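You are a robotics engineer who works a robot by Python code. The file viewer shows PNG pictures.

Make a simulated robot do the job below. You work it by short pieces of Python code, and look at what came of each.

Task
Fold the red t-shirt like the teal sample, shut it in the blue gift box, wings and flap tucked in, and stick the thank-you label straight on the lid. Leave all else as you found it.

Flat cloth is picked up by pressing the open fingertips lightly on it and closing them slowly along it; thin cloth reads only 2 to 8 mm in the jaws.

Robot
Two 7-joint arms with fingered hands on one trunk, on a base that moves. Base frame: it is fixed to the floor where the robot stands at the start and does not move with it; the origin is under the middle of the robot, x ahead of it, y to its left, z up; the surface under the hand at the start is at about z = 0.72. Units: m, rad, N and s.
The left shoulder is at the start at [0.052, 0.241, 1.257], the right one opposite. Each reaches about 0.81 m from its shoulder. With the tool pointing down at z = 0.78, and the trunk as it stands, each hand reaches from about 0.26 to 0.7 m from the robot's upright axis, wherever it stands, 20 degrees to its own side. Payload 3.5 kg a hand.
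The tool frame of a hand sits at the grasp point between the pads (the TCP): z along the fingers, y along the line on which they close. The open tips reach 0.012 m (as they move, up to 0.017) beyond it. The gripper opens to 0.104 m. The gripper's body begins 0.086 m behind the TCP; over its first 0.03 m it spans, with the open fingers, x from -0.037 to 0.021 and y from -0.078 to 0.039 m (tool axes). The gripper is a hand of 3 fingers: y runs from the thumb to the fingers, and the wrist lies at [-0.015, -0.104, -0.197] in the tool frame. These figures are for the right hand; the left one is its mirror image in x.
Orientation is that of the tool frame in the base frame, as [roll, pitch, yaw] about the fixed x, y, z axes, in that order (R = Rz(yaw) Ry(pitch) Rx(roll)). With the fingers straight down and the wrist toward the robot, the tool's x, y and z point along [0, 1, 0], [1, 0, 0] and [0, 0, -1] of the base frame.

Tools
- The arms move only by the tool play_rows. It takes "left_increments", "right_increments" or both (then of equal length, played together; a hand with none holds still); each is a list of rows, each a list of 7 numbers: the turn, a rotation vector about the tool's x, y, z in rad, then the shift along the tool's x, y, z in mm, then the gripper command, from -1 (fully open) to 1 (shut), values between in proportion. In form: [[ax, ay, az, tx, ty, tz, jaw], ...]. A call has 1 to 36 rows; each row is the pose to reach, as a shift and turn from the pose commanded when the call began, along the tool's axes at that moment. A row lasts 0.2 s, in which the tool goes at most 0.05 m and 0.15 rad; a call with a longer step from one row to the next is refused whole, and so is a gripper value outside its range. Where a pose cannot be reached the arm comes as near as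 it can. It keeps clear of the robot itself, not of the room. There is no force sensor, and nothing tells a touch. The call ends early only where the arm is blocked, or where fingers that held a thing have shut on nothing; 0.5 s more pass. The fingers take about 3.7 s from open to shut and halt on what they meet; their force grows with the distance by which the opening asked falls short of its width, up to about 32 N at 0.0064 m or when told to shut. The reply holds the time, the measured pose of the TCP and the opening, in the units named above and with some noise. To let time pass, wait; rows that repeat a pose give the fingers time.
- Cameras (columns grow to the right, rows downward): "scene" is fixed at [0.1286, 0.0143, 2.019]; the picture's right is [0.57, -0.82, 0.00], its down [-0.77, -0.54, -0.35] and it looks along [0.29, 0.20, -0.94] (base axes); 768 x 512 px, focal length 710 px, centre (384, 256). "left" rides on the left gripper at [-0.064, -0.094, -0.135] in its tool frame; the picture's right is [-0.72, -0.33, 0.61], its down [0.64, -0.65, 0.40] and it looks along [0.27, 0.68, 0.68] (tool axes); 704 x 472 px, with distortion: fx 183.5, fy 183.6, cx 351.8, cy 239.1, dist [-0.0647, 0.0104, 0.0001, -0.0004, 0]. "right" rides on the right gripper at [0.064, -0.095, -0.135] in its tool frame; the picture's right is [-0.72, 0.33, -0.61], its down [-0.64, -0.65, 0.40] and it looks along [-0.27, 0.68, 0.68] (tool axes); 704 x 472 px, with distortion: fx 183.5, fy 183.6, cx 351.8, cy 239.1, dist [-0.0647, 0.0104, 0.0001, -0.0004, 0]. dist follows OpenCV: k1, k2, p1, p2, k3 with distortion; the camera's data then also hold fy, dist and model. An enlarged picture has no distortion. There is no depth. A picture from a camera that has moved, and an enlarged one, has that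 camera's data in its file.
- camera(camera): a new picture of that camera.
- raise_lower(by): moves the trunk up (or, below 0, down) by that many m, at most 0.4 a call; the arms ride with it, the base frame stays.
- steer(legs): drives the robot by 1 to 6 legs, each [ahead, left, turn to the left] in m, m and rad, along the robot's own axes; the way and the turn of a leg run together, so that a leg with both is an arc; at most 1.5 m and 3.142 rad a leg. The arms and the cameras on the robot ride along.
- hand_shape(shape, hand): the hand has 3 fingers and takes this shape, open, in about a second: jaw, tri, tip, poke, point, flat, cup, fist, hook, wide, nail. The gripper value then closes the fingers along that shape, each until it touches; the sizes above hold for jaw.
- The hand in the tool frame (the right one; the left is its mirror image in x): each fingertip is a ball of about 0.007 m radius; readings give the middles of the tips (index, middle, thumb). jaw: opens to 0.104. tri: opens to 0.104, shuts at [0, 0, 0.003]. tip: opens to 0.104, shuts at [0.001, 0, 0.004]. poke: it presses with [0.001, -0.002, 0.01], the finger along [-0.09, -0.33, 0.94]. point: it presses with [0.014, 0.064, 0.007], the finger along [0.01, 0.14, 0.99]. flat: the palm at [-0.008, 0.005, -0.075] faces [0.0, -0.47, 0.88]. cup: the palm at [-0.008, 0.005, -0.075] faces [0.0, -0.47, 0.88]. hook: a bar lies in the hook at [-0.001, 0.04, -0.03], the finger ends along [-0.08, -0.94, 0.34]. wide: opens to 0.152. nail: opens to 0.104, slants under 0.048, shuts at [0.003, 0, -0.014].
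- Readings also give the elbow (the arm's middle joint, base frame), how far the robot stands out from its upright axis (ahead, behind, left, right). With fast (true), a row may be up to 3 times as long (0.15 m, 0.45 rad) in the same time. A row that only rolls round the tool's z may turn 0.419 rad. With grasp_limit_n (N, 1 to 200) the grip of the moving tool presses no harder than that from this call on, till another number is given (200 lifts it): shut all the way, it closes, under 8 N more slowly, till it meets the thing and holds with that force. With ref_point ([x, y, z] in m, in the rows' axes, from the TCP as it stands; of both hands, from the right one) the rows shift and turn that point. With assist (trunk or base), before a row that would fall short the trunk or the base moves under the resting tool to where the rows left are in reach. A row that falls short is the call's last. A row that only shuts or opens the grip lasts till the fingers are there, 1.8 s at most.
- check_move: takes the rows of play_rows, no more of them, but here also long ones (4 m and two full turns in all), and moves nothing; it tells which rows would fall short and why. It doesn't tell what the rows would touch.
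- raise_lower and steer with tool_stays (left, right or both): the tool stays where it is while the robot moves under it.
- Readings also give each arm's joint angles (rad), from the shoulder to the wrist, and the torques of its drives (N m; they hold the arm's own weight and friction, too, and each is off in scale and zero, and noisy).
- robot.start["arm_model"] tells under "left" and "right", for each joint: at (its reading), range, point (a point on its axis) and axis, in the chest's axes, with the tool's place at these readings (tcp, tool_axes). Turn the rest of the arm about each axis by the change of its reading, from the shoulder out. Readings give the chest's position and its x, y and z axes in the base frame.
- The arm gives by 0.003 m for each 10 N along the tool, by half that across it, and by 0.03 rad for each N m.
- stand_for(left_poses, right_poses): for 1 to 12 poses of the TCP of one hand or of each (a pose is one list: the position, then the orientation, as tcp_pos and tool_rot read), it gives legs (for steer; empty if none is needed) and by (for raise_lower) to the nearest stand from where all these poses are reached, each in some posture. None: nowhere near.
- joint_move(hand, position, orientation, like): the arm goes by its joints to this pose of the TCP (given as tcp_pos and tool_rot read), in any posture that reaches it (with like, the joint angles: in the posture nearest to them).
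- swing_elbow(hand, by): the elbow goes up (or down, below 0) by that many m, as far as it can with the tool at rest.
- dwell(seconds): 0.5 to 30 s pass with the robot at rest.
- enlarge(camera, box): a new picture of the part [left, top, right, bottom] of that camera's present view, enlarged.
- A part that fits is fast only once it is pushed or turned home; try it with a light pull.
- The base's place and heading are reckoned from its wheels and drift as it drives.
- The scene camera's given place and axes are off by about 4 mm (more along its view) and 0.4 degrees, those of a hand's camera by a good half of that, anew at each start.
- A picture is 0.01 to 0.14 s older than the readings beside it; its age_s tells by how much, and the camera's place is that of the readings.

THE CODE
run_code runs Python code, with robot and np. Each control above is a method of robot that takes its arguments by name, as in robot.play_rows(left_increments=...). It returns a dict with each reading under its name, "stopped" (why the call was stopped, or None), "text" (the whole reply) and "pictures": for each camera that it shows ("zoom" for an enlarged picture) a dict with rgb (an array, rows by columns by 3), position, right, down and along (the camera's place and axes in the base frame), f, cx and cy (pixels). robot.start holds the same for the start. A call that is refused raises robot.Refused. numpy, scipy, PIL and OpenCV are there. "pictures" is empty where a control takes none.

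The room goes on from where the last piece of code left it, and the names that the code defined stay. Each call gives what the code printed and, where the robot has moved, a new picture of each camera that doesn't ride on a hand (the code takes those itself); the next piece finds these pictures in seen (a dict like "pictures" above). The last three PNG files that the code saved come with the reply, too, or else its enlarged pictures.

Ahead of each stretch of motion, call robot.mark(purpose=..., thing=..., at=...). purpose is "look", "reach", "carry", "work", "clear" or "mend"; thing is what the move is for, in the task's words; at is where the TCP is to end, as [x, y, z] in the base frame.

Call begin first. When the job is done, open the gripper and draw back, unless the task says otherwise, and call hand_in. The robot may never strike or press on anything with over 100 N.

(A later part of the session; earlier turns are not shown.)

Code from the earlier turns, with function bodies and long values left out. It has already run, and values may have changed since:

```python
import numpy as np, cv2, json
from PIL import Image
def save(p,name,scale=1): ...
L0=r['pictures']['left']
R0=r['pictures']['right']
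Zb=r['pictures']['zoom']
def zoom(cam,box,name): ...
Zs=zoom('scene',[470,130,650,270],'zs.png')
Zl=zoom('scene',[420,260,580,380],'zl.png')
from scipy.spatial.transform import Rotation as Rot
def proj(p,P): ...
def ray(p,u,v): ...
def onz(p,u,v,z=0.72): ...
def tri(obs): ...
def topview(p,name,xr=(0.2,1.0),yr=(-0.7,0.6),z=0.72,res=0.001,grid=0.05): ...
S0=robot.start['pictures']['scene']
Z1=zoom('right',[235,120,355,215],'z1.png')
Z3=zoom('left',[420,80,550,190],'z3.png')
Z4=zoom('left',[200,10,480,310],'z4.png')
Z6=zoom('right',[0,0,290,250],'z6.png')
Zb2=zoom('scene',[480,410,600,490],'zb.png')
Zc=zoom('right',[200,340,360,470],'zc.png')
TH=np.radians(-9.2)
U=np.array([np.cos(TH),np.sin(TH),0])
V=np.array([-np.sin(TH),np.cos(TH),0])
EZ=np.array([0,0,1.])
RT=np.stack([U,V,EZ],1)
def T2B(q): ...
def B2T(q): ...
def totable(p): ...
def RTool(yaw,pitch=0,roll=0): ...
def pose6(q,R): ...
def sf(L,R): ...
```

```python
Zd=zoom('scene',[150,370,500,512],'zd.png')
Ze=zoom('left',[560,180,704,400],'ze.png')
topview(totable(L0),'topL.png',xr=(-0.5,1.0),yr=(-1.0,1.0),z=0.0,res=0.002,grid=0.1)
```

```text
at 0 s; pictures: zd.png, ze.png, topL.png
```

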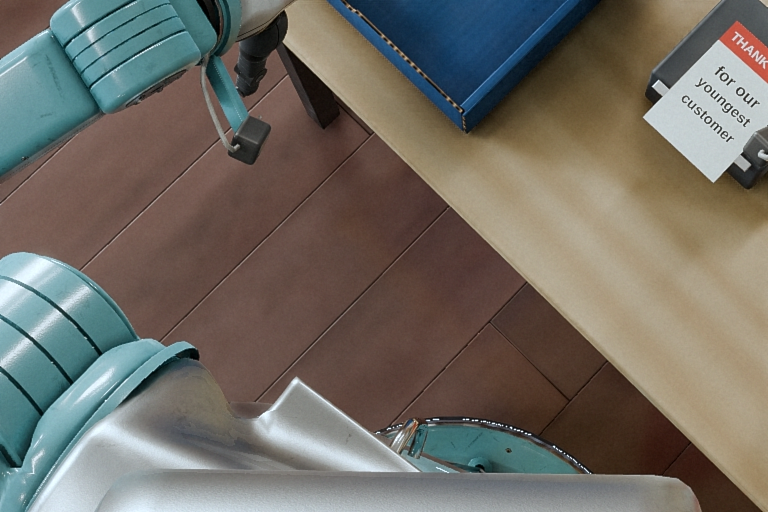

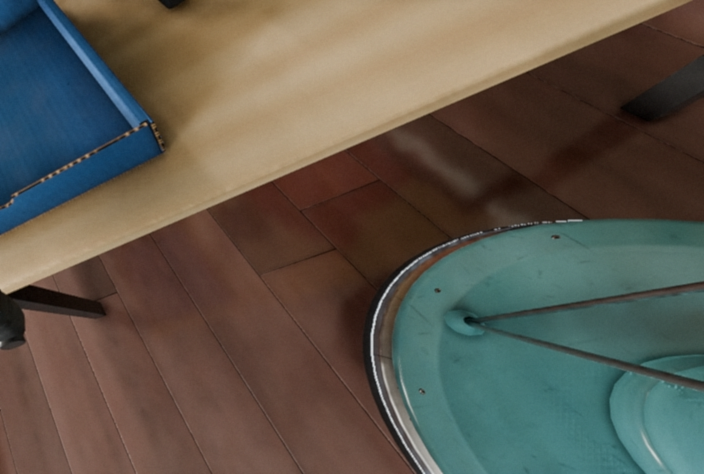

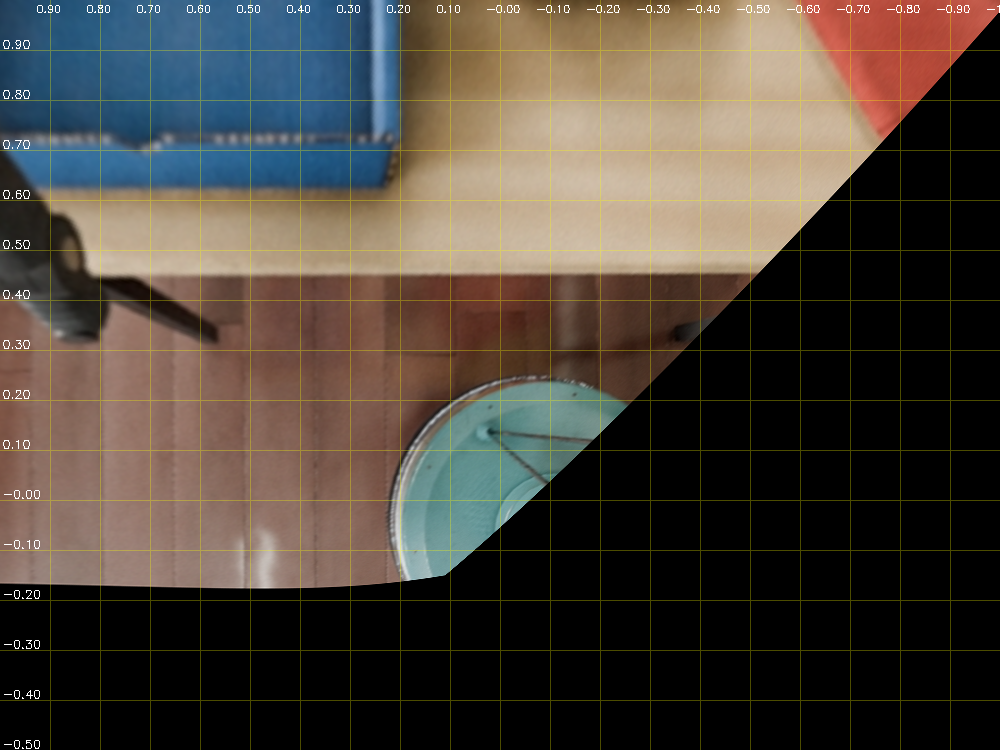

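```python
print('leg',B2T(onz(Ze,621,108,0)),B2T(onz(Ze,650,122,0)), 'left leg',B2T(onz(Zd,324,128,0)),B2T(onz(Zd,339,114,0)))
for z in (1.2,1.3,1.4): print('chest corner',onz(Zd,297,378,z))
from scipy.interpolate import PchipInterpolator, CubicSpline
from scipy.spatial.transform import Slerp
from scipy.optimize import least_squares
AM=robot.start['arm_model']
ST={'r':robot.start}
def meas(h,r=None):
    r=r or ST['r']
    return B2T(r[h+'_tcp_pos']), RT.T@Rot.from_euler('xyz',r[h+'_tool_rot']).as_matrix()
CMD={h:[*meas(h),-1.0] for h in('left','right')}
def sync(hs=('left','right')):
    for h in hs: CMD[h][0],CMD[h][1]=meas(h)
def jaw(w): return float(np.clip(1-w/0.052,-1,1))
def ypr(R):
    # describe orientation
    return 'x%s y%s z%s'%(np.round(R[:,0],2),np.round(R[:,1],2),np.round(R[:,2],2))
def show(r=None):
    r=r or ST['r']
    print('t',r['clock'],'stopped',r['stopped'],'base',r['robot x, y, heading'],'chestT',B2T(r['chest position']),'ax',r['chest axes'][0])
    for h in('left','right'):
        p,R=meas(h,r)
        e=Rot.from_matrix(CMD[h][1].T@R).as_rotvec()
        print(h,'pos',p,'err mm',np.round((p-CMD[h][0])*1000,1),'rot err',np.round(e,3),'w',r[h+'_gripper_width'],'elbow',np.round(B2T(r[h+'_elbow']),3))
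        print('    q',r[h+'_joint angles'],'tau',r[h+'_joint torques'],'tips',r[h+'_fingertips'])
def upd(r):
    if 'left_tcp_pos' in r: ST['r']=r
    return r
def interp(h,keys):
    """keys: list of (row, pos, R, jaw) (None = as before); gives a pose per row"""
    ts=[0];P=[CMD[h][0]];Rs=[CMD[h][1]];J=[CMD[h][2]]
    for t,p,R,j in keys:
        ts.append(t);P.append(P[-1] if p is None else np.asarray(p,float));Rs.append(Rs[-1] if R is None else R);J.append(J[-1] if j is None else j)
    tt=np.arange(1,ts[-1]+1)
    pp=PchipInterpolator(ts,np.array(P))(tt) if len(ts)>2 else np.array([P[0]+(P[1]-P[0])*t/ts[-1] for t in tt])
    rr=Slerp(ts,Rot.from_matrix(np.array(Rs)))(tt).as_matrix(); jj=np.interp(tt,ts,J)
    return [(pp[i],rr[i],float(jj[i])) for i in range(len(tt))]
def torows(h,poses):
    p0,R0_,_=CMD[h]
    return [[*map(float,Rot.from_matrix(R0_.T@R).as_rotvec()),*map(float,1000*R0_.T@(p-p0)),float(np.clip(j,-1,1))] for p,R,j in poses]
def steps(h,poses):
    ps=[tuple(CMD[h])]+list(poses)
    return max(np.linalg.norm(a[0]-b[0]) for a,b in zip(ps,ps[1:])), max(Rot.from_matrix(a[1].T@b[1]).magnitude() for a,b in zip(ps,ps[1:]))
def play(L=None,R=None,check=False,quiet=False,**kw):
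    D={h:list(x) for h,x in(('left',L),('right',R)) if x}
    n=max(len(x) for x in D.values())
    for h in D:
        D[h]+= [D[h][-1]]*(n-len(D[h]))
        s=steps(h,D[h])
        if check: print(h,'max step',np.round(s,3),'rows',n)
        elif not kw.get('fast'): assert s[0]<=0.05 and s[1]<=0.15,(h,s)
    if check:
        idx=list(range(n)) if n<=36 else sorted(set(np.linspace(0,n-1,36).round().astype(int)))
        r=robot.check_move(**{h+'_increments':torows(h,[D[h][i] for i in idx]) for h in D}); print(r['text']); return r
    for i in range(0,n,36):
        r=upd(robot.play_rows(**{h+'_increments':torows(h,D[h][i:i+36]) for h in D},**kw))
        for h in D: CMD[h]=list(D[h][i:i+36][-1])
        if r['stopped']:
            print('STOPPED',r['text']); break
    if not quiet: show()
    return r
def mark(purpose,thing,q): robot.mark(purpose=purpose,thing=thing,at=[float(x) for x in T2B(q)])
# arm model
def fk(h,q):
    m=AM[h]; R=np.eye(3); t=np.zeros(3); pts=[]
    for i in range(7):
        a=np.array(m['axis'][i]); a=a/np.linalg.norm(a); p=np.array(m['point'][i]); pts.append(R@p+t)
        Ri=Rot.from_rotvec(a*(q[i]-m['at'][i])).as_matrix()
        t=R@(p-Ri@p)+t; R=R@Ri
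    return R@np.array(m['tcp'])+t, R@np.array(m['tool_axes']).T, np.array(pts)
def chest(r=None):
    r=r or ST['r']; return B2T(r['chest position']), RT.T@np.array(r['chest axes']).T
def ik(h,p,R,ch=None,q0=None,wreg=0.003):
    c,C=ch or chest(); m=AM[h]; lo,hi=np.array(m['range']).T
    q0=np.clip(np.array(ST['r'][h+'_joint angles'] if q0 is None else q0),lo+0.021,hi-0.021)
    pl=C.T@(np.asarray(p)-c); Rl=C.T@R
    def f(q):
        a,B,_=fk(h,q); return np.r_[a-pl,0.2*Rot.from_matrix(Rl.T@B).as_rotvec(),wreg*(q-q0)]
    s=least_squares(f,q0,bounds=(lo+0.02,hi-0.02)); e=f(s.x)
    return s.x,np.linalg.norm(e[:3]),np.linalg.norm(e[3:6])/0.2,C@fk(h,s.x)[2][3]+c
c,C=chest()
for h in('left','right'):
    a,B,pts=fk(h,ST['r'][h+'_joint angles']); print(C@a+c,meas(h)[0],ypr(C@B),ypr(meas(h)[1]))
show()
```

```text
leg [ 0.346  -0.3489  0.    ] [ 0.3145 -0.3495  0.    ] left leg [0.3114 0.5677 0.    ] [0.3385 0.5673 0.    ]
chest corner [0.1265 0.1475 1.2   ]
chest corner [0.1267 0.1312 1.3   ]
chest corner [0.127 0.115 1.4  ]
[0.2703 0.3874 0.9396] [0.2701 0.3875 0.9396] x[-0.16  0.99 -0.  ] y[ 0.99  0.16 -0.  ] z[-0. -0. -1.] x[-0.16  0.99  0.  ] y[0.99 0.16 0.  ] z[ 0.  0. -1.]
[0.5198 0.0267 0.9088] [0.5195 0.0269 0.9086] x[-0.16  0.99 -0.  ] y[0.99 0.16 0.  ] z[ 0. -0. -1.] x[-0.16  0.99  0.  ] y[ 0.99  0.16 -0.  ] z[-0. -0. -1.]
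t 0.0 stopped None base [0.0022, -0.0004, -0.006] chestT [0.0317 0.0051 1.2587] ax [0.996, 0.0, -0.089]
left pos [0.2701 0.3875 0.9396] err mm [0. 0. 0.] rot err [0. 0. 0.] w 0.1037 elbow [-0.096  0.445  1.058]
    q [-0.405, 0.764, 0.305, 2.498, 0.599, -1.342, 0.45] tau [1.27, 5.43, 3.4, 3.34, -0.24, 0.59, 0.06] tips [[-0.006, 0.058, 0.0028], [0.0112, 0.0595, 0.0037], [-0.0004, -0.0589, 0.0017]]
right pos [0.5195 0.0269 0.9086] err mm [0. 0. 0.] rot err [0. 0. 0.] w 0.1037 elbow [ 0.28  -0.232  1.021]
    q [0.693, 0.18, -0.817, 1.702, 0.091, -1.541, 0.824] tau [10.36, -1.87, 2.8, 3.61, -0.44, 0.51, -0.09] tips [[0.0057, 0.0585, 0.0028], [-0.0108, 0.0592, 0.0036], [0.0, -0.0586, 0.0026]]
at 0 s; pictures: none, as the robot has not moved
```

```python
def look(p,name,yaw,pitch,fov=90,W=900,H=600):
    """virtual upright view from p's place; yaw/pitch in table frame (deg)"""
    a,b=np.radians([yaw,pitch]); al=T2B([np.cos(a)*np.cos(b),np.sin(a)*np.cos(b),np.sin(b)]); ri=T2B([np.sin(a),-np.cos(a),0]); dn=np.cross(al,ri)
    f=W/2/np.tan(np.radians(fov/2)); X,Y=np.meshgrid((np.arange(W)-W/2)/f,(np.arange(H)-H/2)/f)
    D=al+X[...,None]*ri+Y[...,None]*dn
    uv=proj(p,p['position']+D.reshape(-1,3)).astype(np.float32)
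    im=cv2.remap(np.ascontiguousarray(p['rgb']).astype(np.uint8),uv[:,0].reshape(H,W),uv[:,1].reshape(H,W),cv2.INTER_CUBIC)
    if name: Image.fromarray(im).save(name)
    return dict(rgb=im,position=p['position'],right=ri,down=dn,along=al,f=f,cx=W/2,cy=H/2)
look(R0,'v1.png',-60,-10,110); look(L0,'v2.png',-40,-25,110); print(B2T(R0['position']),B2T(L0['position']))
```

```text
[0.4159 0.0747 1.0434] [0.1875 0.3088 1.0758]
at 0 s; pictures: v1.png, v2.png
```

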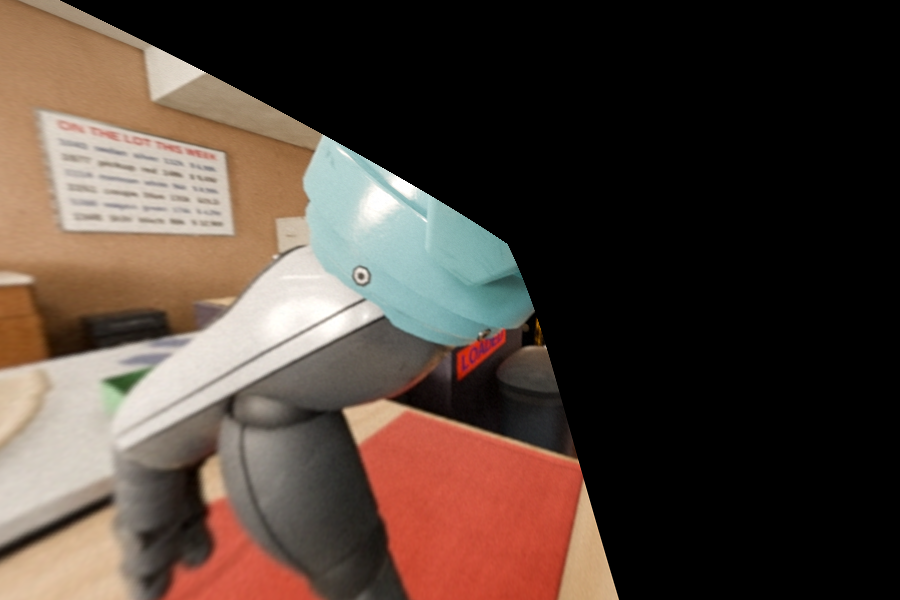

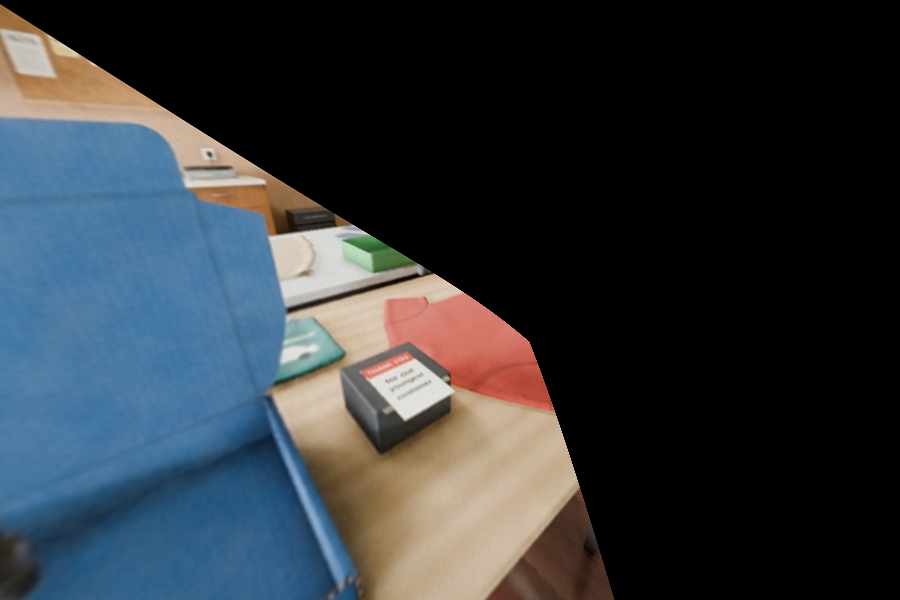

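```python
def baseT(r=None):
    r=r or ST['r']; x,y,h=r['robot x, y, heading']; q=B2T([x,y,0]); return np.array([q[0],q[1],h-TH])
def leg(target,frm=None):
    b=baseT() if frm is None else np.asarray(frm,float); d=np.array(target[:2])-b[:2]; c,s=np.cos(b[2]),np.sin(b[2]); d=np.array([c*d[0]+s*d[1],-s*d[0]+c*d[1]]); w=target[2]-b[2]
    if abs(w)>1e-6:
        A=np.array([[np.sin(w),-(1-np.cos(w))],[1-np.cos(w),np.sin(w)]])/w; d=np.linalg.solve(A,d)
    return [float(d[0]),float(d[1]),float(w)]
mark('reach','red t-shirt',[0.59,-0.21,0.91])
lg=leg([0.07,-0.15,0.0]); print(lg)
r=upd(robot.steer(legs=[lg])); sync(); show(); print(baseT()); print(r['text'])
def cam(h,name=None,scale=1.5):
    p=robot.camera(camera=h)['pictures'][h]
    if name: save(p,name,scale)
    return p
L1=cam('left','l.png'); R1=cam('right','r.png')
```

```text
[0.056039935691231425, -0.1548953787895724, -0.15457029118347831]
t 1.7 stopped None base [0.042, -0.1603, -0.152] chestT [ 0.1014 -0.1502  1.2587] ax [0.9852, -0.1464, -0.0892]
left pos [0.3935 0.1931 0.9397] err mm [0. 0. 0.] rot err [0. 0. 0.] w 0.1037 elbow [0.039 0.305 1.058]
    q [-0.405, 0.764, 0.305, 2.498, 0.599, -1.342, 0.45] tau [1.07, 5.21, 3.23, 3.19, -0.31, 0.53, 0.1] tips [[-0.006, 0.058, 0.0028], [0.0112, 0.0595, 0.0037], [-0.0004, -0.0589, 0.0017]]
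right pos [ 0.587  -0.2001  0.9084] err mm [0. 0. 0.] rot err [0. 0. 0.] w 0.1037 elbow [ 0.311 -0.421  1.021]
    q [0.693, 0.18, -0.817, 1.702, 0.091, -1.541, 0.824] tau [10.59, -1.56, 2.7, 3.43, -0.4, 0.52, -0.03] tips [[0.0057, 0.0585, 0.0028], [-0.0108, 0.0592, 0.0036], [0.0, -0.0586, 0.0026]]
[ 0.0671 -0.1515  0.0086]
clock: 1.7
left_tcp_pos: [0.4193, 0.1277, 0.9397]
left_tool_rot: [-3.142, 0.0, 1.422]
left_gripper_width: 0.1037
left_shape: jaw
left_fingertips: [[-0.006, 0.058, 0.0028], [0.0112, 0.0595, 0.0037], [-0.0004, -0.0589, 0.0017]]
left_joint angles: [-0.405, 0.764, 0.305, 2.498, 0.599, -1.342, 0.45]
left_joint torques: [1.07, 5.21, 3.23, 3.19, -0.31, 0.53, 0.1]
left_elbow: [0.087, 0.295, 1.058]
right_tcp_pos: [0.5475, -0.2914, 0.9084]
right_tool_rot: [3.142, 0.0, 1.424]
right_gripper_width: 0.1037
right_shape: jaw
right_fingertips: [[0.0057, 0.0585, 0.0028], [-0.0108, 0.0592, 0.0036], [0.0, -0.0586, 0.0026]]
right_joint angles: [0.693, 0.18, -0.817, 1.702, 0.091, -1.541, 0.824]
right_joint torques: [10.59, -1.56, 2.7, 3.43, -0.4, 0.52, -0.03]
right_elbow: [0.24, -0.465, 1.021]
trunk travel left (down, up): [-0.353, 0.401]
robot x, y, heading: [0.042, -0.1603, -0.152]
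stands out: [0.59, 0.24, 0.53, 0.34]
chest position: [0.0761, -0.1645, 1.2587]
chest axes: [[0.9852, -0.1464, -0.0892], [0.147, 0.9891, 0.0005], [0.0882, -0.0136, 0.996]]
at 2 s; pictures: scene, l.png, r.png
```

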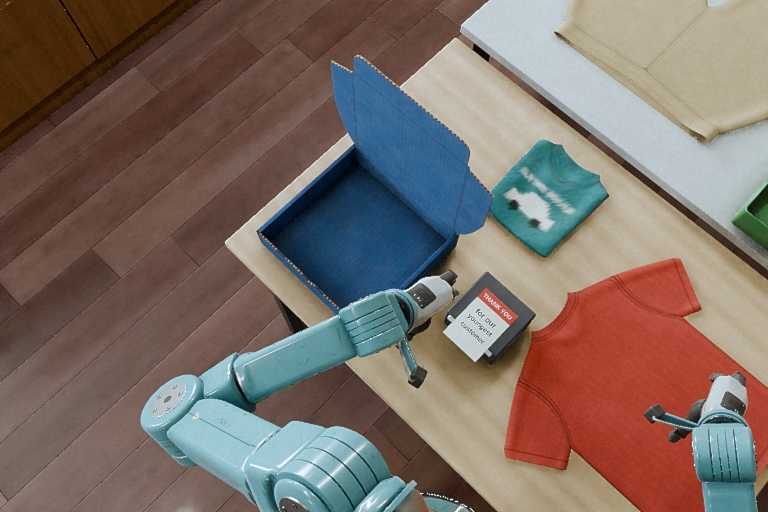

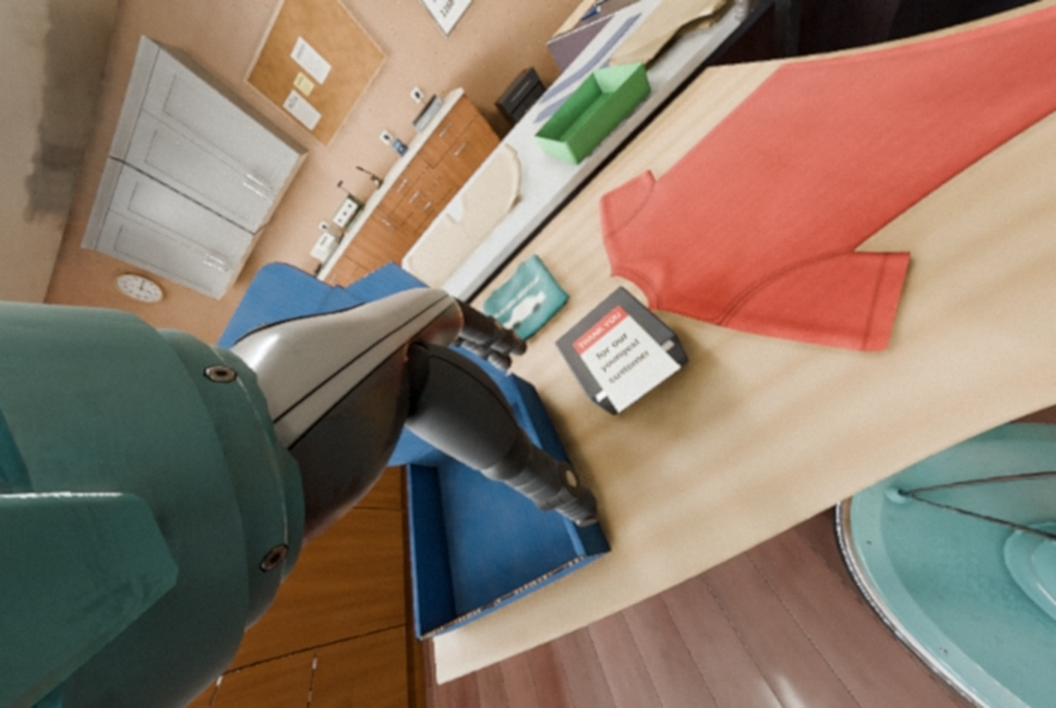

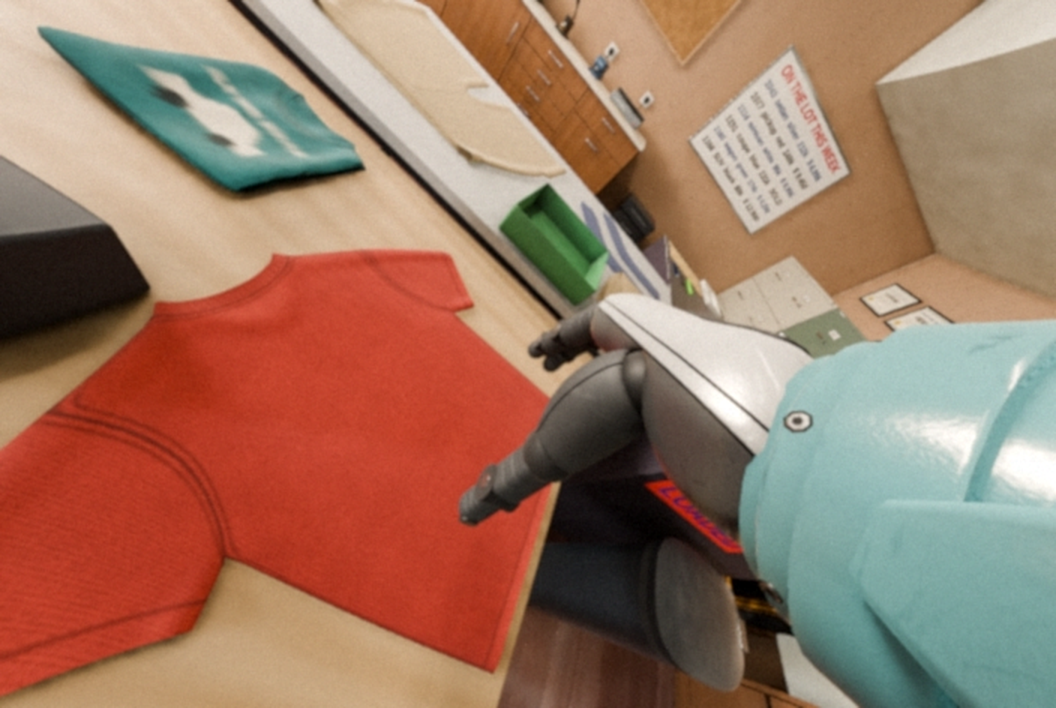

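```python
S1=seen['scene']
topview(totable(R1),'topR.png',xr=(0.25,0.95),yr=(-0.5,0.35))
topview(totable(S1),'top.png',xr=(0.25,0.95),yr=(-0.5,0.35))
topview(totable(L1),'topL.png',xr=(0.25,0.95),yr=(-0.5,0.65))
```

```text
at 2 s; pictures: topR.png, top.png, topL.png
```

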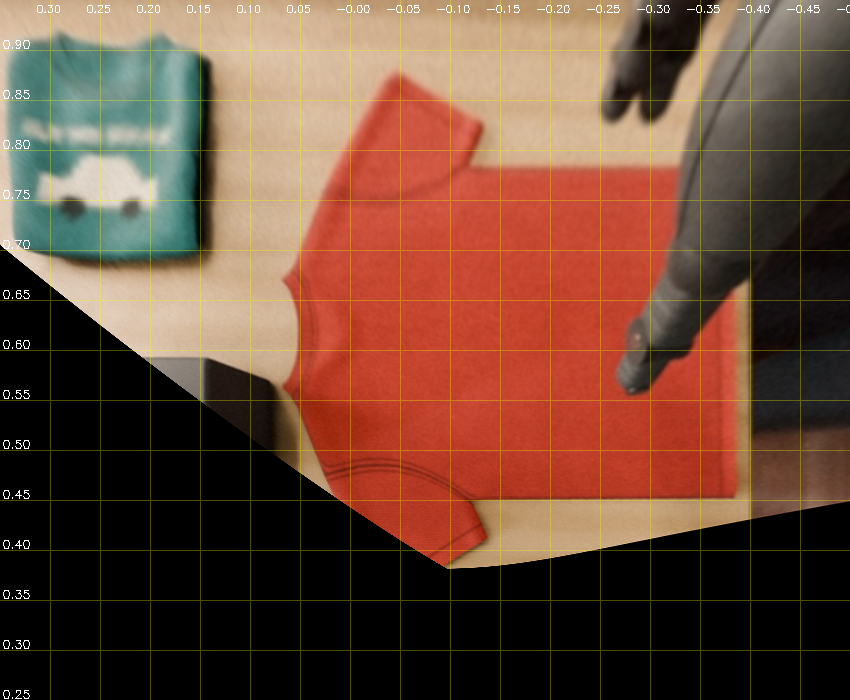

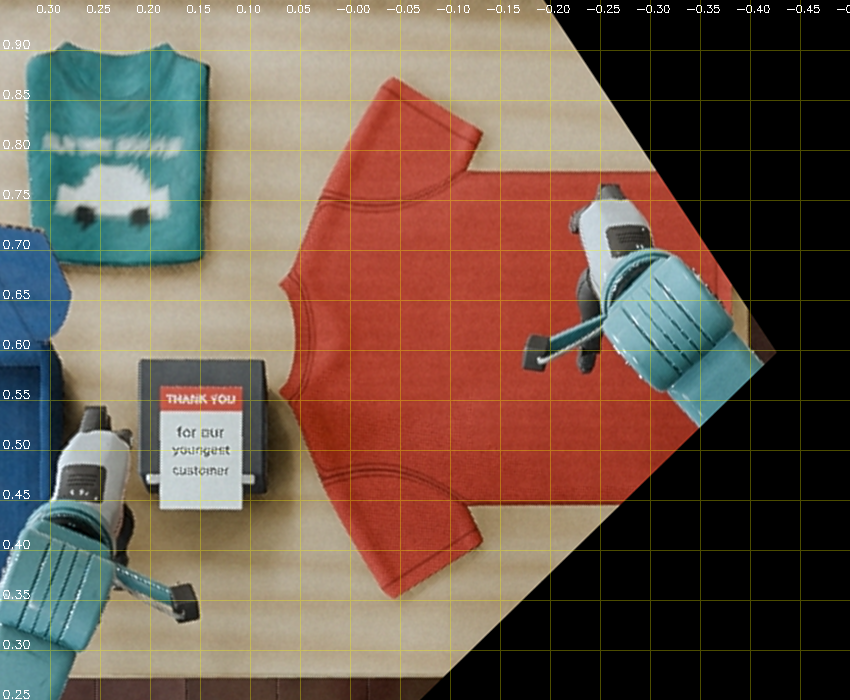

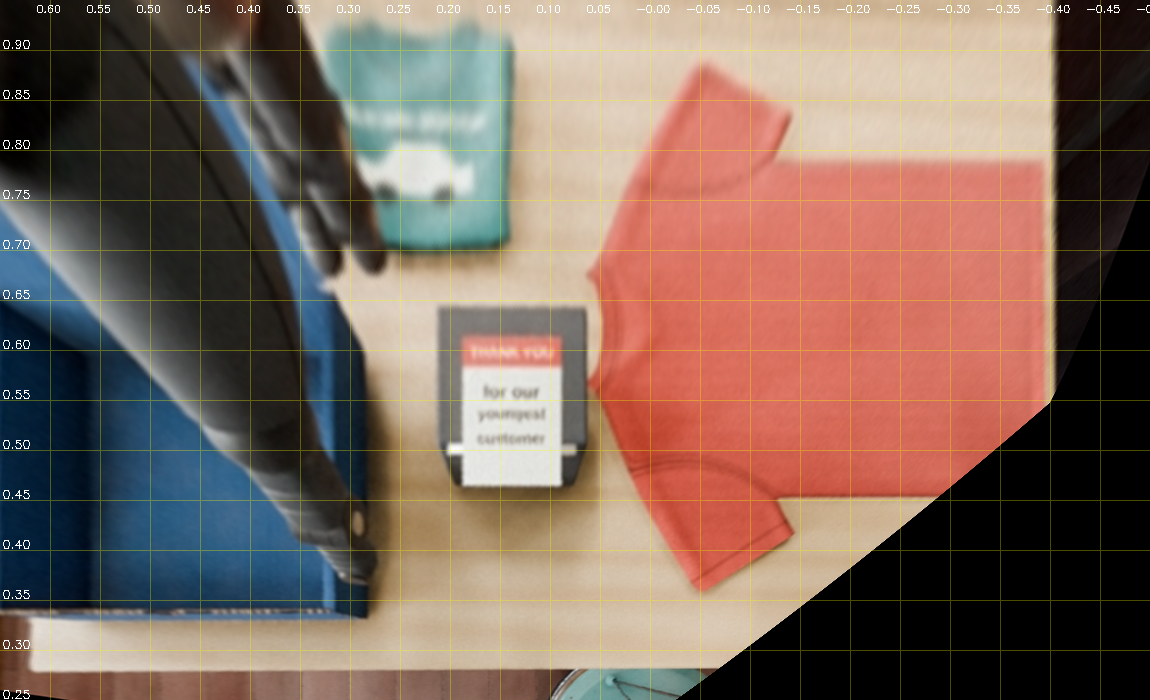

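```python
Zbox1=zoom('scene',[300,40,520,200],'z1.png')
Zbox2=zoom('scene',[245,130,475,340],'z2.png')
Zbox3=zoom('left',[255,300,425,440],'z3.png')
```

```text
at 2 s; pictures: z1.png, z2.png, z3.png
```

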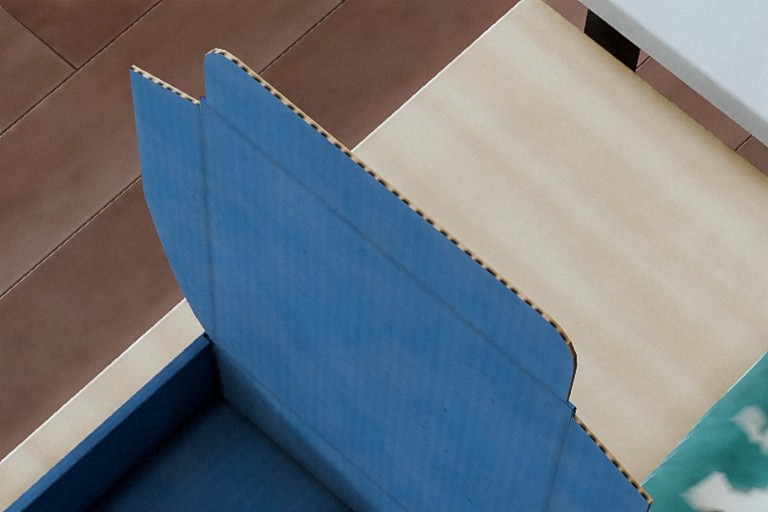

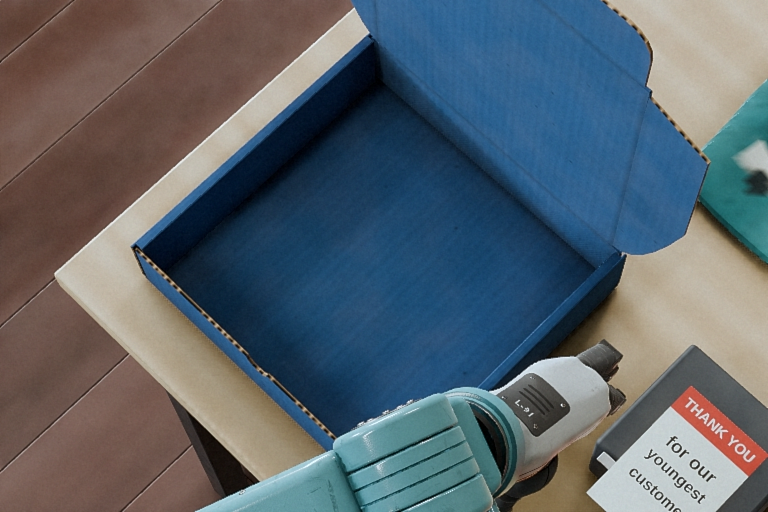

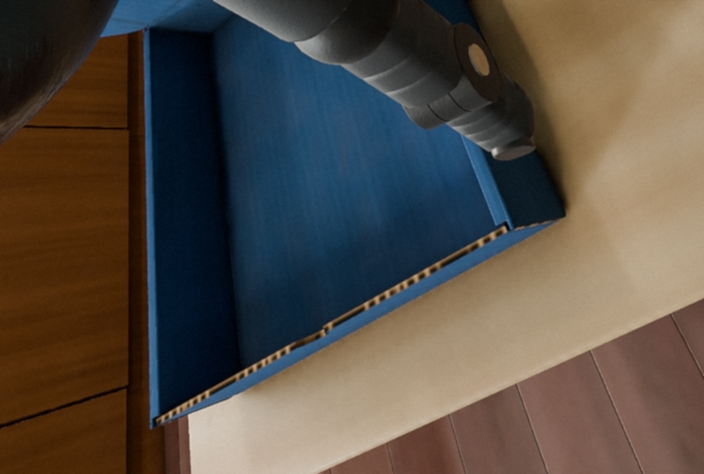

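```python
def chest_guess(b,z=1.06,pitch=0.089,fwd=0.032):
    Rz=Rot.from_euler('z',b[2]).as_matrix()
    return np.array([b[0],b[1],z])+Rz@np.array([fwd,0,0]), Rz@Rot.from_euler('y',pitch).as_matrix()
def iks(h,poses,ch,q0=None):
    for p,R in poses:
        q0,e,er,el=ik(h,p,R,ch,q0); print(h[0],np.round(p,3),'q',np.round(q0,2),'e %.3f %.3f'%(e,er),'elbow',np.round(el,2))
    return q0
for b in ([0.07,-0.15,0],[0.14,-0.15,0]):
  ch=chest_guess(b); print(b)
  iks('left',[([0.40,-0.075,0.73],RTool(-60)),([0.53,-0.075,0.86],RTool(-60)),([0.66,-0.075,0.74],RTool(-60)),([0.83,-0.075,0.73],RTool(-30)),([0.83,-0.075,0.73],RTool(-30,20))],ch)
  iks('right',[([0.46,-0.355,0.73],RTool(90)),([0.53,-0.355,0.80],RTool(90)),([0.60,-0.355,0.74],RTool(90)),([0.775,-0.355,0.73],RTool(90)),([0.775,-0.355,0.73],RTool(60))],ch)
```

```text
[0.07, -0.15, 0]
l [ 0.4   -0.075  0.73 ] q [ 0.25  0.39 -0.53  2.34  0.65 -1.57 -0.16] e 0.000 0.000 elbow [0.19 0.19 0.78]
l [ 0.53  -0.075  0.86 ] q [ 0.83  0.23 -0.42  1.94  0.9  -1.81 -0.17] e 0.000 0.000 elbow [0.34 0.15 0.86]
l [ 0.66  -0.075  0.74 ] q [ 0.93  0.13 -0.48  1.15  0.84 -1.36 -0.63] e 0.000 0.000 elbow [0.36 0.12 0.88]
l [ 0.83  -0.075  0.73 ] q [ 1.34 -0.12 -0.53  0.2   0.7  -0.67 -0.41] e 0.038 0.149 elbow [0.41 0.04 0.99]
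l [ 0.83  -0.075  0.73 ] q [ 1.25 -0.09 -0.34  0.2   0.96 -0.45 -0.82] e 0.015 0.044 elbow [0.41 0.05 0.97]
r [ 0.46  -0.355  0.73 ] q [ 0.42  0.6  -0.26  1.91  1.3  -1.68 -0.96] e 0.000 0.001 elbow [ 0.23 -0.55  0.83]
r [ 0.53  -0.355  0.8  ] q [ 0.76  0.52 -0.31  1.67  1.34 -1.81 -0.94] e 0.000 0.000 elbow [ 0.31 -0.53  0.87]
r [ 0.6   -0.355  0.74 ] q [ 0.9   0.41 -0.41  1.19  1.23 -1.67 -1.24] e 0.000 0.000 elbow [ 0.34 -0.5   0.88]
r [ 0.775 -0.355  0.73 ] q [ 1.37  0.14 -0.48  0.2   1.13 -1.26 -1.72] e 0.047 0.249 elbow [ 0.42 -0.42  1.  ]
r [ 0.775 -0.355  0.73 ] q [ 1.35  0.13 -0.47  0.2   1.1  -1.06 -1.27] e 0.023 0.118 elbow [ 0.42 -0.42  0.99]
[0.14, -0.15, 0]
l [ 0.4   -0.075  0.73 ] q [ 0.1   0.43 -0.58  2.49  0.57 -1.59 -0.11] e 0.010 0.039 elbow [0.22 0.2  0.78]
l [ 0.53  -0.075  0.86 ] q [ 0.71  0.25 -0.42  2.24  0.9  -1.92 -0.01] e 0.000 0.000 elbow [0.39 0.15 0.83]
l [ 0.66  -0.075  0.74 ] q [ 0.73  0.22 -0.49  1.57  0.81 -1.46 -0.46] e 0.000 0.000 elbow [0.39 0.14 0.84]
l [ 0.83  -0.075  0.73 ] q [ 1.24 -0.07 -0.53  0.44  0.63 -0.92 -0.3 ] e 0.000 0.002 elbow [0.48 0.06 0.96]
l [ 0.83  -0.075  0.73 ] q [ 0.89  0.08 -0.46  0.99  0.62 -0.74 -0.28] e 0.000 0.000 elbow [0.43 0.1  0.87]
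r [ 0.46  -0.355  0.73 ] q [ 0.19  0.7  -0.18  2.18  1.33 -1.62 -0.88] e 0.000 0.001 elbow [ 0.24 -0.58  0.83]
r [ 0.53  -0.355  0.8  ] q [ 0.56  0.63 -0.25  1.99  1.42 -1.78 -0.8 ] e 0.000 0.000 elbow [ 0.33 -0.56  0.85]
r [ 0.6   -0.355  0.74 ] q [ 0.67  0.53 -0.36  1.6   1.3  -1.68 -1.06] e 0.000 0.000 elbow [ 0.36 -0.53  0.85]
r [ 0.775 -0.355  0.73 ] q [ 1.35  0.16 -0.5   0.21  1.16 -1.42 -1.71] e 0.015 0.083 elbow [ 0.49 -0.42  0.99]
r [ 0.775 -0.355  0.73 ] q [ 1.4   0.13 -0.49  0.05  1.16 -1.2  -1.35] e 0.009 0.046 elbow [ 0.49 -0.42  1.01]
at 2 s; pictures: none, as the robot has not moved
```

```python
for b,z in (([0.07,-0.15,0],1.16),([0.07,-0.15,0],1.12),([0.14,-0.15,0],1.2)):
  ch=chest_guess(b,z); print(b,z)
  iks('left',[([0.40,-0.075,0.73],RTool(-60)),([0.53,-0.075,0.86],RTool(-60)),([0.66,-0.075,0.74],RTool(-60))],ch)
  iks('right',[([0.46,-0.355,0.73],RTool(90)),([0.53,-0.355,0.80],RTool(90)),([0.60,-0.355,0.74],RTool(90)),([0.60,-0.355,0.74],RTool(90,0,30))],ch)
Lp=interp('left',[(12,[0.40,-0.075,0.88],RTool(-60),jaw(0.05))])
Rp=interp('right',[(12,[0.462,-0.352,0.88],RTool(90),jaw(0.045))])
r=play(Lp,Rp,check=True)
```

```text
[0.07, -0.15, 0] 1.16
l [ 0.4   -0.075  0.73 ] q [ 0.08  0.39 -0.56  2.1   0.56 -1.25 -0.35] e 0.000 0.000 elbow [0.14 0.19 0.87]
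l [ 0.53  -0.075  0.86 ] q [ 0.61  0.27 -0.47  1.88  0.79 -1.58 -0.31] e 0.000 0.000 elbow [0.29 0.16 0.92]
l [ 0.66  -0.075  0.74 ] q [ 0.87  0.07 -0.48  0.88  0.84 -1.12 -0.84] e 0.000 0.001 elbow [0.35 0.1  0.96]
r [ 0.46  -0.355  0.73 ] q [ 0.33  0.58 -0.38  1.69  1.23 -1.45 -1.18] e 0.000 0.001 elbow [ 0.21 -0.55  0.91]
r [ 0.53  -0.355  0.8  ] q [ 0.62  0.53 -0.4   1.53  1.27 -1.6  -1.14] e 0.000 0.000 elbow [ 0.28 -0.53  0.94]
r [ 0.6   -0.355  0.74 ] q [ 0.84  0.35 -0.47  0.93  1.21 -1.48 -1.47] e 0.000 0.000 elbow [ 0.34 -0.48  0.97]
r [ 0.6   -0.355  0.74 ] q [ 1.18  0.16 -0.53  0.2   1.18 -1.62 -1.52] e 0.028 0.158 elbow [ 0.4  -0.42  1.04]
[0.07, -0.15, 0] 1.12
l [ 0.4   -0.075  0.73 ] q [ 0.13  0.4  -0.55  2.21  0.58 -1.38 -0.28] e 0.000 0.000 elbow [0.16 0.19 0.84]
l [ 0.53  -0.075  0.86 ] q [ 0.69  0.26 -0.45  1.92  0.83 -1.68 -0.25] e 0.000 0.000 elbow [0.31 0.16 0.89]
l [ 0.66  -0.075  0.74 ] q [ 0.88  0.1  -0.48  1.02  0.83 -1.22 -0.75] e 0.000 0.000 elbow [0.35 0.11 0.92]
r [ 0.46  -0.355  0.73 ] q [ 0.36  0.6  -0.34  1.79  1.26 -1.53 -1.09] e 0.000 0.001 elbow [ 0.22 -0.55  0.88]
r [ 0.53  -0.355  0.8  ] q [ 0.67  0.53 -0.36  1.6   1.3  -1.68 -1.06] e 0.000 0.000 elbow [ 0.29 -0.53  0.91]
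r [ 0.6   -0.355  0.74 ] q [ 0.85  0.38 -0.45  1.06  1.22 -1.56 -1.37] e 0.000 0.000 elbow [ 0.34 -0.49  0.93]
r [ 0.6   -0.355  0.74 ] q [ 1.23  0.16 -0.52  0.2   1.18 -1.7  -1.48] e 0.022 0.122 elbow [ 0.41 -0.43  1.02]
[0.14, -0.15, 0] 1.2
l [ 0.4   -0.075  0.73 ] q [-0.14  0.46 -0.61  2.15  0.43 -1.07 -0.34] e 0.000 0.000 elbow [0.15 0.21 0.92]
l [ 0.53  -0.075  0.86 ] q [ 0.38  0.35 -0.52  2.11  0.71 -1.51 -0.25] e 0.000 0.000 elbow [0.3  0.18 0.93]
l [ 0.66  -0.075  0.74 ] q [ 0.61  0.17 -0.53  1.23  0.79 -1.1  -0.71] e 0.000 0.000 elbow [0.36 0.13 0.95]
r [ 0.46  -0.355  0.73 ] q [ 0.12  0.72 -0.45  1.84  1.24 -1.23 -1.18] e 0.000 0.001 elbow [ 0.23 -0.58  0.96]
r [ 0.53  -0.355  0.8  ] q [ 0.39  0.68 -0.45  1.77  1.32 -1.42 -1.09] e 0.000 0.000 elbow [ 0.29 -0.57  0.97]
r [ 0.6   -0.355  0.74 ] q [ 0.59  0.49 -0.53  1.27  1.28 -1.37 -1.36] e 0.000 0.000 elbow [ 0.34 -0.52  0.97]
r [ 0.6   -0.355  0.74 ] q [ 1.06  0.17 -0.59  0.21  1.25 -1.64 -1.56] e 0.008 0.047 elbow [ 0.45 -0.43  1.05]
left max step [0.023 0.088] rows 12
right max step [0.017 0.13 ] rows 12
every row is in reach
left fingertips at the last pose, as now bent (base frame): [[0.398, -0.194, 0.877], [0.414, -0.189, 0.876], [0.362, -0.082, 0.878]]
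right fingertips at the last pose, as now bent (base frame): [[0.403, -0.363, 0.877], [0.42, -0.364, 0.876], [0.39, -0.479, 0.878]]
at 2 s; pictures: scene
```

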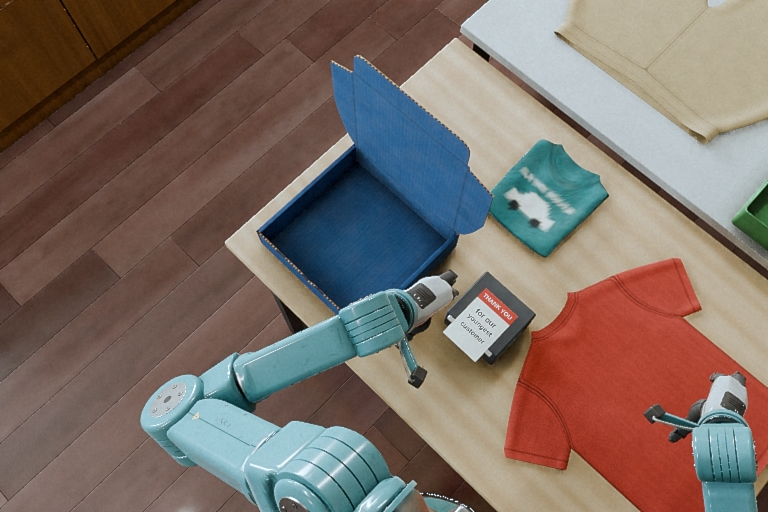

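```python
mark('reach','red t-shirt',[0.40,-0.075,0.77])
play(Lp,Rp)
r=upd(robot.raise_lower(by=-0.11)); sync(); show(); print(r['trunk travel left (down, up)'],r['stands out'])
L2=cam('left','l.png'); R2=cam('right','r.png')
```

```text
t 5.2 stopped None base [0.0421, -0.1608, -0.152] chestT [ 0.1014 -0.15    1.2587] ax [0.9852, -0.1465, -0.0891]
left pos [ 0.4003 -0.0741  0.8799] err mm [ 0.3  0.9 -0.1] rot err [-0.004  0.002 -0.002] w 0.0499 elbow [0.185 0.227 0.994]
    q [0.262, 0.522, -0.686, 2.225, 0.637, -1.314, -0.129] tau [4.85, 1.4, 2.77, 4.51, 0.15, 0.68, 0.04] tips [[-0.0067, 0.0315, 0.0037], [0.0113, 0.032, 0.0045], [0.0008, -0.0326, 0.003]]
right pos [ 0.4623 -0.3521  0.8802] err mm [ 0.3 -0.1  0.2] rot err [-0.006 -0.002  0.   ] w 0.043 elbow [ 0.245 -0.614  1.091]
    q [0.606, 0.906, -0.782, 1.822, 1.518, -1.185, -0.998] tau [7.85, 4.37, 4.65, 2.09, 0.46, 0.35, -0.09] tips [[0.0056, 0.0302, 0.0042], [-0.0109, 0.0302, 0.0033], [0.0, -0.0303, 0.0035]]
t 7.1 stopped None base [0.0421, -0.1608, -0.152] chestT [ 0.133  -0.1497  1.1488] ax [0.9734, -0.1448, -0.1776]
left pos [ 0.4002 -0.0745  0.7704] err mm [0. 0. 0.] rot err [0. 0. 0.] w 0.0499 elbow [0.213 0.249 0.895]
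    q [0.353, 0.616, -0.794, 2.325, 0.588, -1.272, 0.003] tau [4.2, 1.01, 2.41, 3.95, 0.07, 0.7, 0.03] tips [[-0.0067, 0.0315, 0.0037], [0.0113, 0.032, 0.0045], [0.0008, -0.0326, 0.003]]
right pos [ 0.4617 -0.3519  0.7708] err mm [0. 0. 0.] rot err [0. 0. 0.] w 0.0432 elbow [ 0.25  -0.62   0.972]
    q [0.548, 0.93, -0.661, 1.953, 1.459, -1.21, -0.944] tau [6.1, 4.68, 4.04, 2.1, 0.39, 0.43, -0.11] tips [[0.0056, 0.0302, 0.0042], [-0.0109, 0.0302, 0.0033], [0.0, -0.0303, 0.0035]]
[-0.243, 0.511] [0.45, 0.24, 0.47, 0.55]
at 7 s; pictures: scene, l.png, r.png
```

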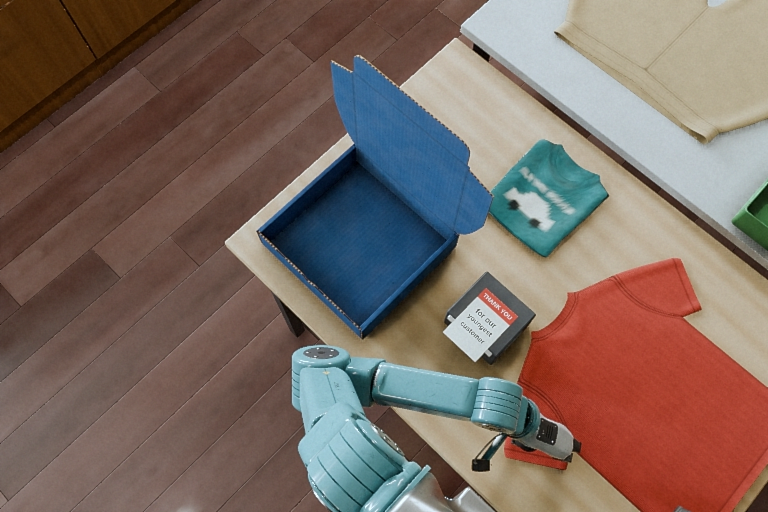

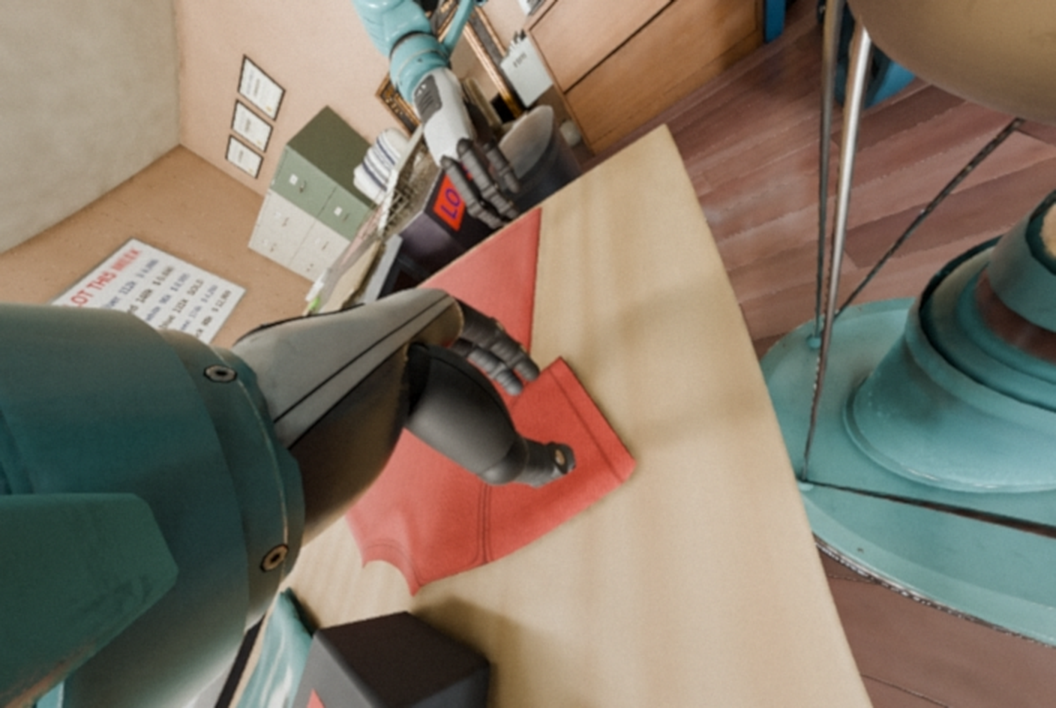

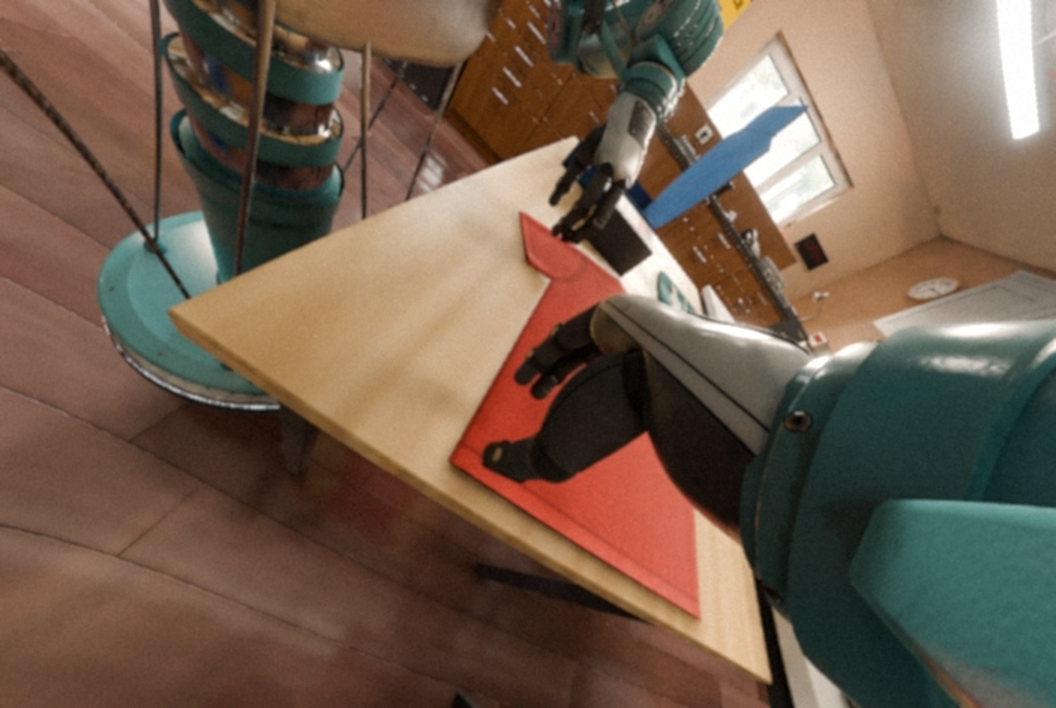

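```python
VL=look(L2,'v1.png',-150,-25,100); VR=look(R2,'v2.png',130,-25,100)
print(B2T(L2['position']),B2T(R2['position']))
a=topview(totable(R2),None,xr=(0.3,0.65),yr=(-0.45,0.1),res=0.0005,z=0.722,grid=0.025)
b=topview(totable(L2),None,xr=(0.3,0.65),yr=(-0.45,0.1),res=0.0005,z=0.722,grid=0.025)
Image.fromarray(np.vstack([a,b])).save('top.png')
```

```text
[ 0.2973 -0.0247  0.9062] [ 0.3976 -0.4468  0.9058]
at 7 s; pictures: v1.png, v2.png, top.png
```

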